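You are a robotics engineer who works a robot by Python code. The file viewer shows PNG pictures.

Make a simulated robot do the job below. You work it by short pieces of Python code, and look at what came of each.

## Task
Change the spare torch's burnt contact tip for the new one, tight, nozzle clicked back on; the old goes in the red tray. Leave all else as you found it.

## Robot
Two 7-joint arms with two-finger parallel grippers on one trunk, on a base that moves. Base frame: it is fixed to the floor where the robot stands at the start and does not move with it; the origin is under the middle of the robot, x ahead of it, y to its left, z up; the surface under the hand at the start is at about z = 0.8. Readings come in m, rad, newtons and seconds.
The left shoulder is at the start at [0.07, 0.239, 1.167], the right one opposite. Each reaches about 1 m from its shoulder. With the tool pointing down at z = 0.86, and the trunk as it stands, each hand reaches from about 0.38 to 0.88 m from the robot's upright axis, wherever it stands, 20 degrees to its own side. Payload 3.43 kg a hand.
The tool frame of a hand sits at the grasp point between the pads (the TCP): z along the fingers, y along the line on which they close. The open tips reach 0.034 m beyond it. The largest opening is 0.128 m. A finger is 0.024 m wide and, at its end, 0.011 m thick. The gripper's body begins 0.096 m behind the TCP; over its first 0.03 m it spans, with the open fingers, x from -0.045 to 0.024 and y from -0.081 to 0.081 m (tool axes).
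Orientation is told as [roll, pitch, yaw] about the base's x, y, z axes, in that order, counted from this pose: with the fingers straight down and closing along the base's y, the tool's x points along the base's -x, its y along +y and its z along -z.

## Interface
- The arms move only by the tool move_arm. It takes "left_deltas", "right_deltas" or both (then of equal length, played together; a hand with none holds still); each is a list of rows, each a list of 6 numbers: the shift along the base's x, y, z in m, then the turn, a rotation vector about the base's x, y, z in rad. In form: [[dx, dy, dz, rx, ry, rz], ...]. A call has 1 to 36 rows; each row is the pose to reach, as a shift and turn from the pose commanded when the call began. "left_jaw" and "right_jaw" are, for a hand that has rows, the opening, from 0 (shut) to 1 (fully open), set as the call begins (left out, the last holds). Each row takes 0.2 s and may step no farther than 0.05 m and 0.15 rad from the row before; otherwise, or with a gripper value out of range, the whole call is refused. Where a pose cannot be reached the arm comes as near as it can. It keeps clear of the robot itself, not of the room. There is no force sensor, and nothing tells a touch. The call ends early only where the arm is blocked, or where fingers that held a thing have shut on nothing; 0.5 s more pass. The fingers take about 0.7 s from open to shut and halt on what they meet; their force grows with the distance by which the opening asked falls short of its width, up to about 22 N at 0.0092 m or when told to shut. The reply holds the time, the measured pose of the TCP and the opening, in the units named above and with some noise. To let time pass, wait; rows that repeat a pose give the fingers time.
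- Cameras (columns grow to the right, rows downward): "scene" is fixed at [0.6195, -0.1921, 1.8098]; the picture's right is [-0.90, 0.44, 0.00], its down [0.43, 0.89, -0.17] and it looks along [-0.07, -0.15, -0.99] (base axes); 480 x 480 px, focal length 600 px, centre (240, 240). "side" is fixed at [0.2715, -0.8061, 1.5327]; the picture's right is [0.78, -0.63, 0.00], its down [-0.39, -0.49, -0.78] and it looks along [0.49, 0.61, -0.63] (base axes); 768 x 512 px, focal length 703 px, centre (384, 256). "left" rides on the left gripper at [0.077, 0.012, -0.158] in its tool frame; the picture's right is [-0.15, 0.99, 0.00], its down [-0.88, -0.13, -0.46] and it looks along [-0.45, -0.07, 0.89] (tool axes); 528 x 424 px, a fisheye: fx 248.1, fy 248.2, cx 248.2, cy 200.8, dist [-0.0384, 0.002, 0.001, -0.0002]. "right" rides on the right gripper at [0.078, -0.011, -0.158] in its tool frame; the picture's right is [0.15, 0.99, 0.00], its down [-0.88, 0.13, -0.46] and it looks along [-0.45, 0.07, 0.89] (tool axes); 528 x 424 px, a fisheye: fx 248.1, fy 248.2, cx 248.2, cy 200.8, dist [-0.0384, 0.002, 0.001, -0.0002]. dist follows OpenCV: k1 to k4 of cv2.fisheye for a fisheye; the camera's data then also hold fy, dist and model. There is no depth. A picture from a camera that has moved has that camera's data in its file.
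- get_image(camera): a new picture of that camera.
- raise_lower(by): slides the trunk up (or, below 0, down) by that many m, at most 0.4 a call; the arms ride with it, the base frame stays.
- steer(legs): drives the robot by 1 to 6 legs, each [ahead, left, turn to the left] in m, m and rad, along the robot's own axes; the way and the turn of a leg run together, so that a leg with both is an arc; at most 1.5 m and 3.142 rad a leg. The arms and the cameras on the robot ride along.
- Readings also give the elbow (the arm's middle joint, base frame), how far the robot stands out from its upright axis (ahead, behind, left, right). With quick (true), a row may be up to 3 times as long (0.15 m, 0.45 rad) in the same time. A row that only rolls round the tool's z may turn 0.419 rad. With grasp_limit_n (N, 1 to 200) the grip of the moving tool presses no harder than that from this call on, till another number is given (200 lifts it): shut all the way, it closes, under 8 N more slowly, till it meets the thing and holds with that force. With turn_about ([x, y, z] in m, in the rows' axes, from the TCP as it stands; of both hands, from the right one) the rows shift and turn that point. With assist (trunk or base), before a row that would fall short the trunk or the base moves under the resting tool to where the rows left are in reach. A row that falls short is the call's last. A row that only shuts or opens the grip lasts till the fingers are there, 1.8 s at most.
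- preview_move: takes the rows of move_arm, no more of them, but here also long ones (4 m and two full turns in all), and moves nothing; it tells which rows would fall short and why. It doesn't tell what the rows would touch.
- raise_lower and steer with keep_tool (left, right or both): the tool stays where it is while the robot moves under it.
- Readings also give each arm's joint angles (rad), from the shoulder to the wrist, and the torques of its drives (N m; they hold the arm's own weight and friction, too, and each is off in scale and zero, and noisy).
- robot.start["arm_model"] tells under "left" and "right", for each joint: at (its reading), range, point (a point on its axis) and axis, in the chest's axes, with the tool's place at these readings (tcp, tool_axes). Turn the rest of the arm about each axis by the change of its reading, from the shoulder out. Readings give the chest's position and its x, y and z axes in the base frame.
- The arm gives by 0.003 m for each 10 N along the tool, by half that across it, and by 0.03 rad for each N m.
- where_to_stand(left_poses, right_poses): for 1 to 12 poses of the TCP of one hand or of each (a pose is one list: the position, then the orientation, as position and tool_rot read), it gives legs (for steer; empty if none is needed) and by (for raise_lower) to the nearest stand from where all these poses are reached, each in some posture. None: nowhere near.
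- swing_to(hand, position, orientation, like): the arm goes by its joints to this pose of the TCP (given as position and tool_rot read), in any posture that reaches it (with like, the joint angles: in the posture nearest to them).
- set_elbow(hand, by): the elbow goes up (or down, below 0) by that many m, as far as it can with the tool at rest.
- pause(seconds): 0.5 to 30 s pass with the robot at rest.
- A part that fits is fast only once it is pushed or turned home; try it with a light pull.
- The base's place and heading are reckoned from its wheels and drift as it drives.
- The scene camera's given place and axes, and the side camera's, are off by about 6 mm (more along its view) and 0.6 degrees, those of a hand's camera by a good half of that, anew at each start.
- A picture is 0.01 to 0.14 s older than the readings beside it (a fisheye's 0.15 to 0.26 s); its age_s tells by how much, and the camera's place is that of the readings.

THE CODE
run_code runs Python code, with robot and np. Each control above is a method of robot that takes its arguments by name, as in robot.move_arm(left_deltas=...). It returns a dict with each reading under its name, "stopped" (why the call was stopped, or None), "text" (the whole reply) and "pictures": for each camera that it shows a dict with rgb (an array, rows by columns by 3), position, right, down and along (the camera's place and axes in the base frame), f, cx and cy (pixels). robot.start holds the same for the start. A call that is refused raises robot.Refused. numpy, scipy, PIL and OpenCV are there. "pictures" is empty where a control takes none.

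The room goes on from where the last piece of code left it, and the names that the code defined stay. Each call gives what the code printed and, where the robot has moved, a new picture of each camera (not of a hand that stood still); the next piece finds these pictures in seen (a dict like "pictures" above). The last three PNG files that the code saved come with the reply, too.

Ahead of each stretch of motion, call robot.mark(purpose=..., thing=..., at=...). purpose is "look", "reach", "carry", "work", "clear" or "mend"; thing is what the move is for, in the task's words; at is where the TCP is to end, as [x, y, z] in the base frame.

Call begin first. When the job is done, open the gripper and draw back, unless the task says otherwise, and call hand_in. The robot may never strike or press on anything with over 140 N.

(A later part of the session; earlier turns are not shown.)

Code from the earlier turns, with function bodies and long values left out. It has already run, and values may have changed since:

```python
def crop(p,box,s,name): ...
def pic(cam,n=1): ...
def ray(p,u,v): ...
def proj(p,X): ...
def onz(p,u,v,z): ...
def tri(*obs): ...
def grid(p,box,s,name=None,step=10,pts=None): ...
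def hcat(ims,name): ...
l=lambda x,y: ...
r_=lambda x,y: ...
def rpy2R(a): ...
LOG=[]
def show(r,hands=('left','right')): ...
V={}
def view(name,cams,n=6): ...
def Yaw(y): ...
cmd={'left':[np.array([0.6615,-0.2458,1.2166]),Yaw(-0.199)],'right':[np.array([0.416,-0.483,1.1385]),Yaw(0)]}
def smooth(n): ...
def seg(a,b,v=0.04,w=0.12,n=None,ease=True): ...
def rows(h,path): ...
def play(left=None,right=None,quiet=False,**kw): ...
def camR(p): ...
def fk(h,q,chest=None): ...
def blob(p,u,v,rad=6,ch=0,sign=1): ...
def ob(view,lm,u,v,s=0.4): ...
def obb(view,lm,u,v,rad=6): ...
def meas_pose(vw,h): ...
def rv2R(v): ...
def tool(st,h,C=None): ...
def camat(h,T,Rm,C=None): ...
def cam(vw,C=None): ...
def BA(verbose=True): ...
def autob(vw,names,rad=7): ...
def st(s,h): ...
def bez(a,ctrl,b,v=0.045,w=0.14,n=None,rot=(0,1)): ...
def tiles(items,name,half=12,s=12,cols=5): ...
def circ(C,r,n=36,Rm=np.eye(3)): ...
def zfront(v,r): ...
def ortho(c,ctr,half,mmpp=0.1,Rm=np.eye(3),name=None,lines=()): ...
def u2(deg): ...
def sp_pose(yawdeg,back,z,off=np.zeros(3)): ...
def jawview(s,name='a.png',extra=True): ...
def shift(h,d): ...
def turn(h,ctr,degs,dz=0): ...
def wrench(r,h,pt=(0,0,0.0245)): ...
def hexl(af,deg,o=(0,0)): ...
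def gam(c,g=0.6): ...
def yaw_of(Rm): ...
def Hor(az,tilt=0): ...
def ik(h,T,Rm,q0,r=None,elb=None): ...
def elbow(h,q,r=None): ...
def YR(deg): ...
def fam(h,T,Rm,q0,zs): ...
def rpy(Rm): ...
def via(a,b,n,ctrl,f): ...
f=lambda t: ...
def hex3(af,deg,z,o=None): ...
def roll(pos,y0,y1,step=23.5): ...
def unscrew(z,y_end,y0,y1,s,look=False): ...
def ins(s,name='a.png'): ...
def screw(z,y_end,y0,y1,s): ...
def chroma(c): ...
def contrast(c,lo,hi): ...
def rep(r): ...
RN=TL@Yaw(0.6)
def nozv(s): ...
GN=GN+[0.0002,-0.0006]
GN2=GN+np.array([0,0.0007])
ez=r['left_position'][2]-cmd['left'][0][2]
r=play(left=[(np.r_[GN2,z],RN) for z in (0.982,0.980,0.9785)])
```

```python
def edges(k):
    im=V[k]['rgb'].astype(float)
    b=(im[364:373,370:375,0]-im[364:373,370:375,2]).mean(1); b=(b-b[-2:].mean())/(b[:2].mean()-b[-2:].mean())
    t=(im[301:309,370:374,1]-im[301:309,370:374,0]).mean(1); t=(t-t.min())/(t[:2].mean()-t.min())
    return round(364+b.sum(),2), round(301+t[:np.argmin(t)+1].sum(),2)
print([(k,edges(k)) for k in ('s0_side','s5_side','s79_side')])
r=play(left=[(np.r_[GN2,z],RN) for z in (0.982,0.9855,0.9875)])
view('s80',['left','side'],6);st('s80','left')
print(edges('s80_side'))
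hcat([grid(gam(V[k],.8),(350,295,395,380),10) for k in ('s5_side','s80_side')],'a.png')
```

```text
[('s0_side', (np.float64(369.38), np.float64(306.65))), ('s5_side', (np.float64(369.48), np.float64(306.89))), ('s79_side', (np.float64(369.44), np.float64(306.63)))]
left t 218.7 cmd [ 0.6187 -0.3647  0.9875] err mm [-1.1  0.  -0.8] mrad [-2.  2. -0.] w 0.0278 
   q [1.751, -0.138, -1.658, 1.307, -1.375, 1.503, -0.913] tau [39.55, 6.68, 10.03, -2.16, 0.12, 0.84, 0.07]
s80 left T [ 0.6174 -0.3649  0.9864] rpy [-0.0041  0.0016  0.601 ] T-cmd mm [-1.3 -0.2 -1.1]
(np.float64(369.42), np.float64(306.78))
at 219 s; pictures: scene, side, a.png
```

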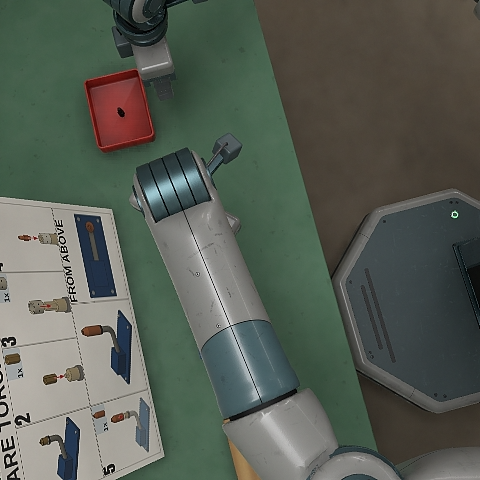

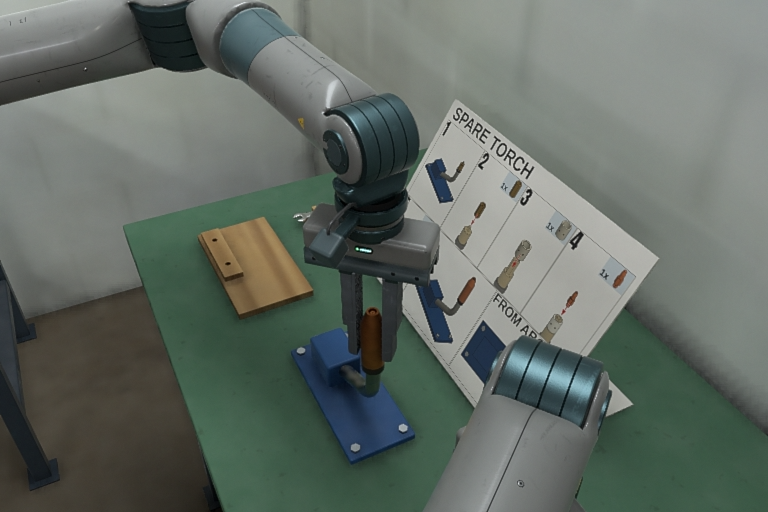

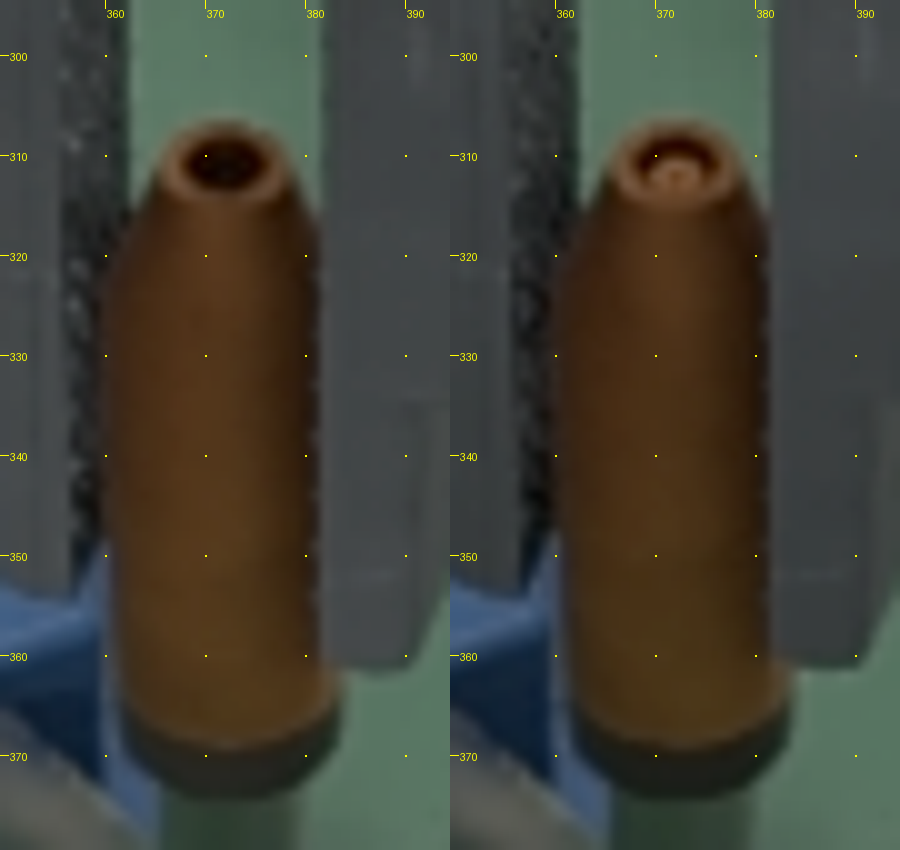

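```python
END=np.array([0.53,-0.10,1.11])
robot.mark(purpose='clear',thing='nozzle',at=END.tolist())
r=play(left=[cmd['left']],left_jaw=0.45)
if r['left_gripper_width']>0.045:
    p0=cmd['left'][0].copy()
    up=[(np.r_[GN2,z],RN) for z in (0.997,1.017,1.045)]
    a=np.r_[GN2,1.045];c=np.r_[GN2,1.11]
    ts=np.linspace(0,1,400);P=((1-ts)**2)[:,None]*a+(2*ts*(1-ts))[:,None]*c+(ts**2)[:,None]*END
    L=np.r_[0,np.cumsum(np.linalg.norm(np.diff(P,axis=0),axis=1))]
    steps=np.array([.03,.036,.042,.044,.044,.042,.036,.026,.012]);s=np.cumsum(steps)/steps.sum()*L[-1]
    path=up+[(np.array([np.interp(x,L,P[:,i]) for i in range(3)]),RN) for x in s]
    print(np.array([p for p,_ in path]))
    pv=robot.preview_move(left_deltas=rows('left',path));print(pv['text'])
    r=play(left=path)
```

```text
left t 219.5 cmd [ 0.6187 -0.3647  0.9875] err mm [-0.1  0.9 -0.1] mrad [-1.  4. -0.] w 0.0579 
   q [1.752, -0.14, -1.656, 1.304, -1.372, 1.506, -0.915] tau [37.4, 4.23, 10.77, -2.88, 0.07, 0.02, 0.0]
[[ 0.6187 -0.3647  0.997 ]
 [ 0.6187 -0.3647  1.017 ]
 [ 0.6187 -0.3647  1.045 ]
 [ 0.6146 -0.3525  1.0699]
 [ 0.6049 -0.3235  1.0862]
 [ 0.5924 -0.2863  1.0965]
 [ 0.5791 -0.2464  1.1029]
 [ 0.5656 -0.2063  1.1067]
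 [ 0.5527 -0.1678  1.1088]
 [ 0.5417 -0.1348  1.1097]
 [ 0.5337 -0.111   1.11  ]
 [ 0.53   -0.1     1.11  ]]
every row is in reach
left t 222.4 cmd [ 0.53 -0.1   1.11] err mm [-2.   2.   1.5] mrad [-4.  1. -1.] w 0.0579 
   q [1.967, 0.454, -1.477, 2.131, -1.133, 1.597, -0.642] tau [30.08, 2.33, 9.36, -4.58, 0.05, 0.06, -0.03]
at 222 s; pictures: scene, left, side
```

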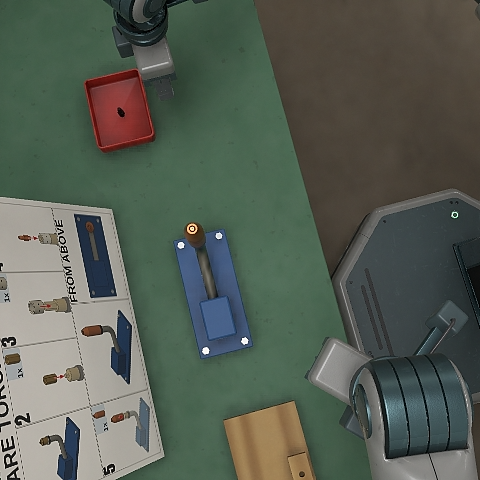

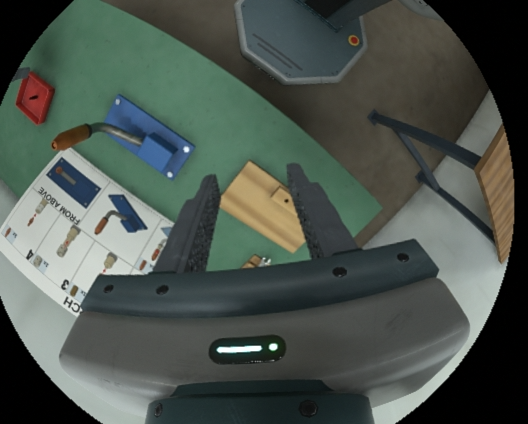

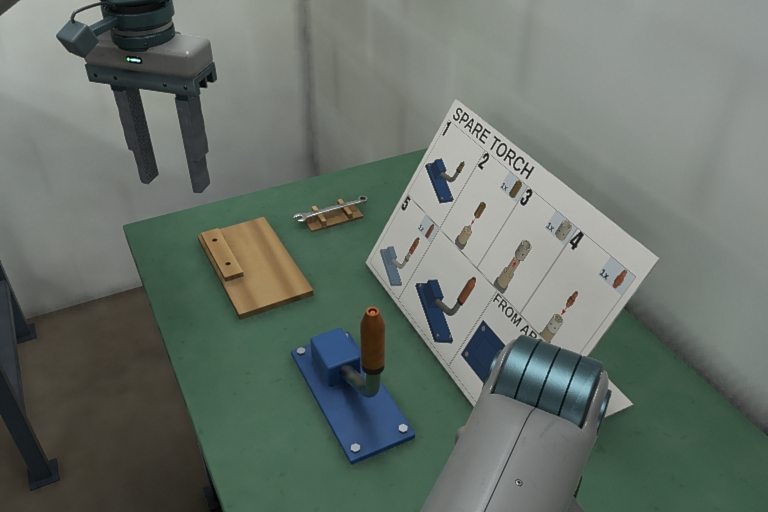

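```python
view('s81',['side','scene','right'],6)
print([(k,edges(k)) for k in ('s0_side','s81_side')])
hcat([grid(gam(V[k],.9),(180,180,430,470),3) for k in ('s0_side','s81_side')],'a.png')
from PIL import Image
Image.fromarray(np.hstack([np.clip(V[k]['rgb'],0,255).astype(np.uint8) for k in ('s0_scene','s81_scene')])).resize((1440,720),Image.BICUBIC).save('b.png')
Image.fromarray(np.clip(V['s81_right']['rgb'],0,255).astype(np.uint8)).resize((1056,848),Image.BICUBIC).save('c.png')
print(LOG[-1]['right_position'],LOG[-1]['right_gripper_width'])
```

```text
[('s0_side', (np.float64(369.38), np.float64(306.65))), ('s81_side', (np.float64(369.39), np.float64(306.61)))]
[0.5578, -0.6303, 0.93] 0.0387
at 222 s; pictures: a.png, b.png, c.png
```

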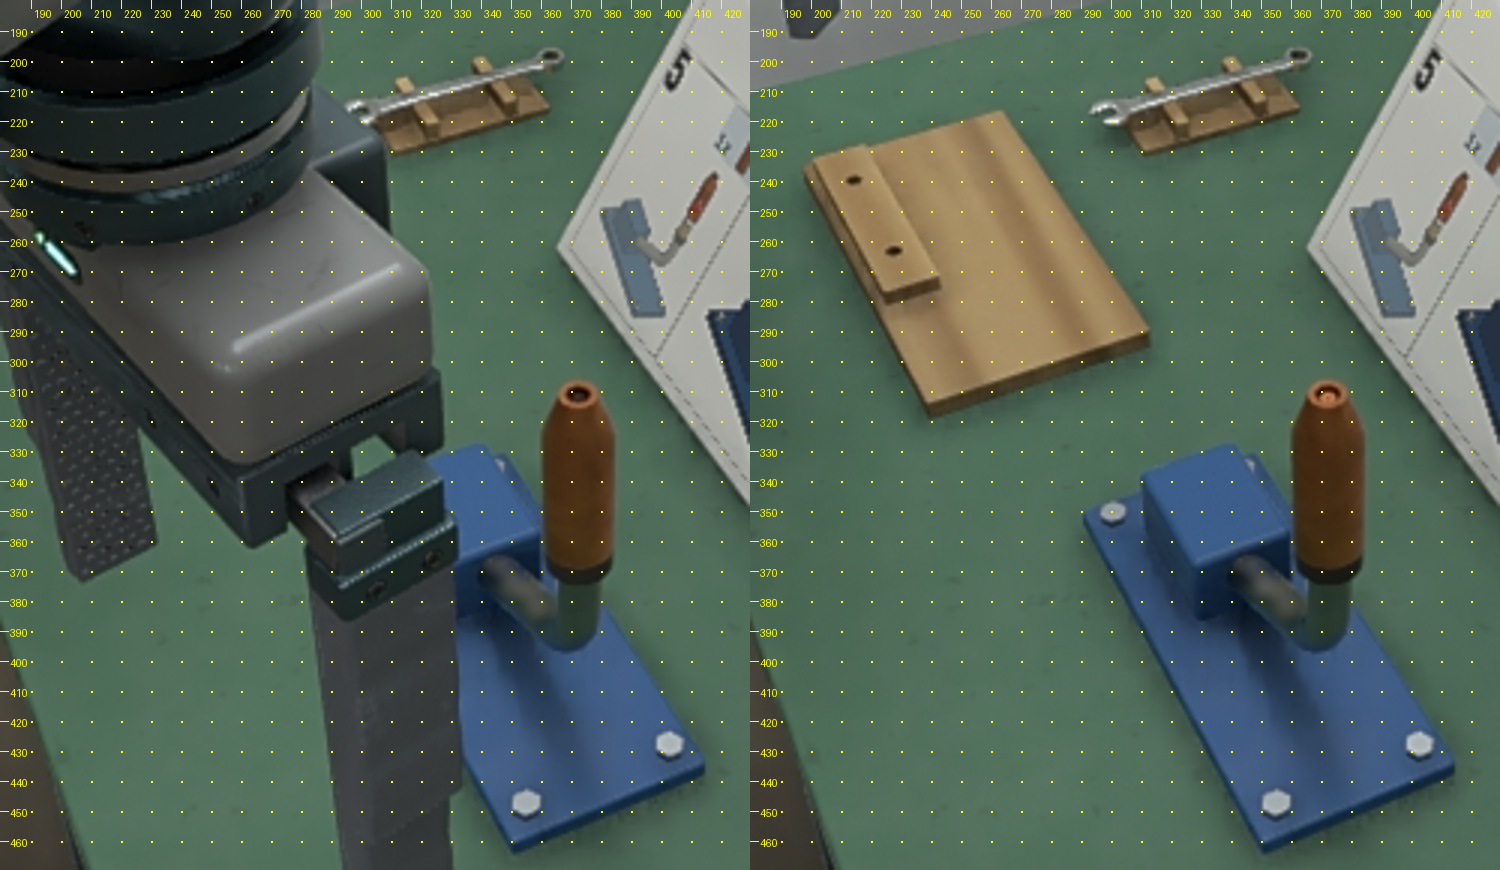

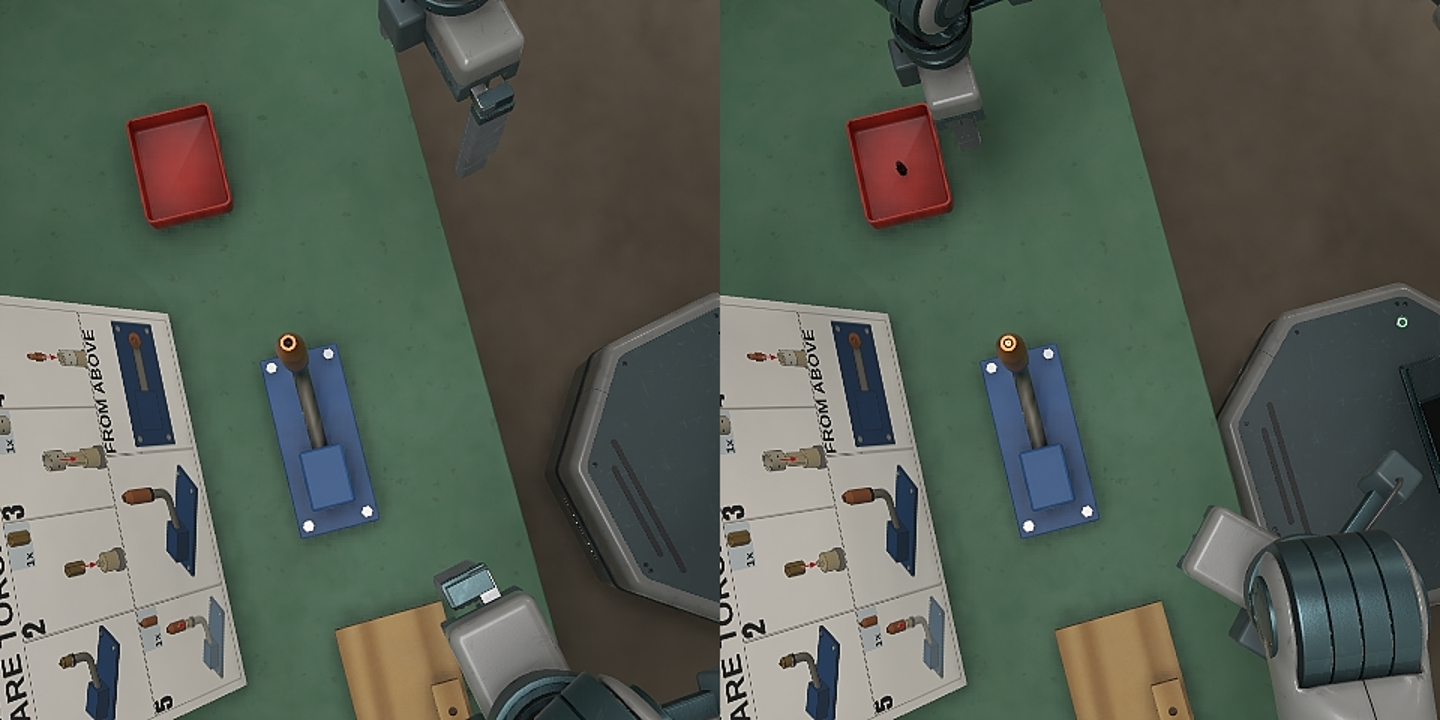

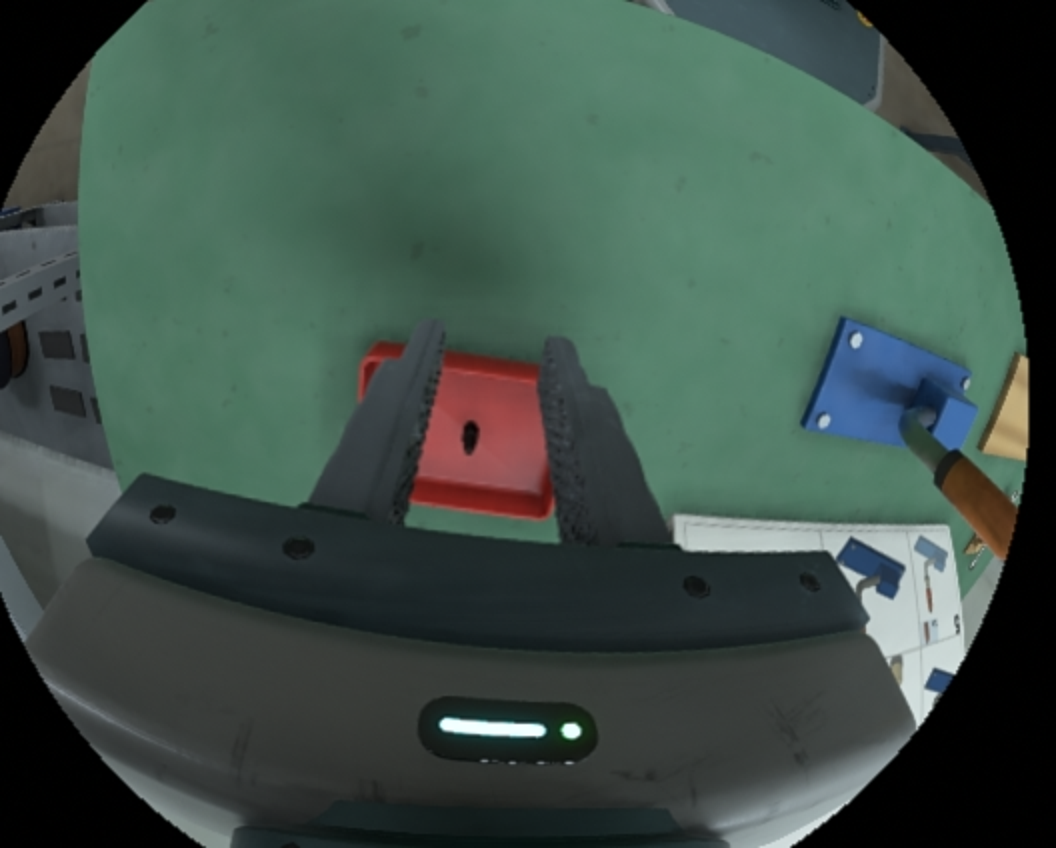

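Request:
hand_in()

```text
Handed in.
```

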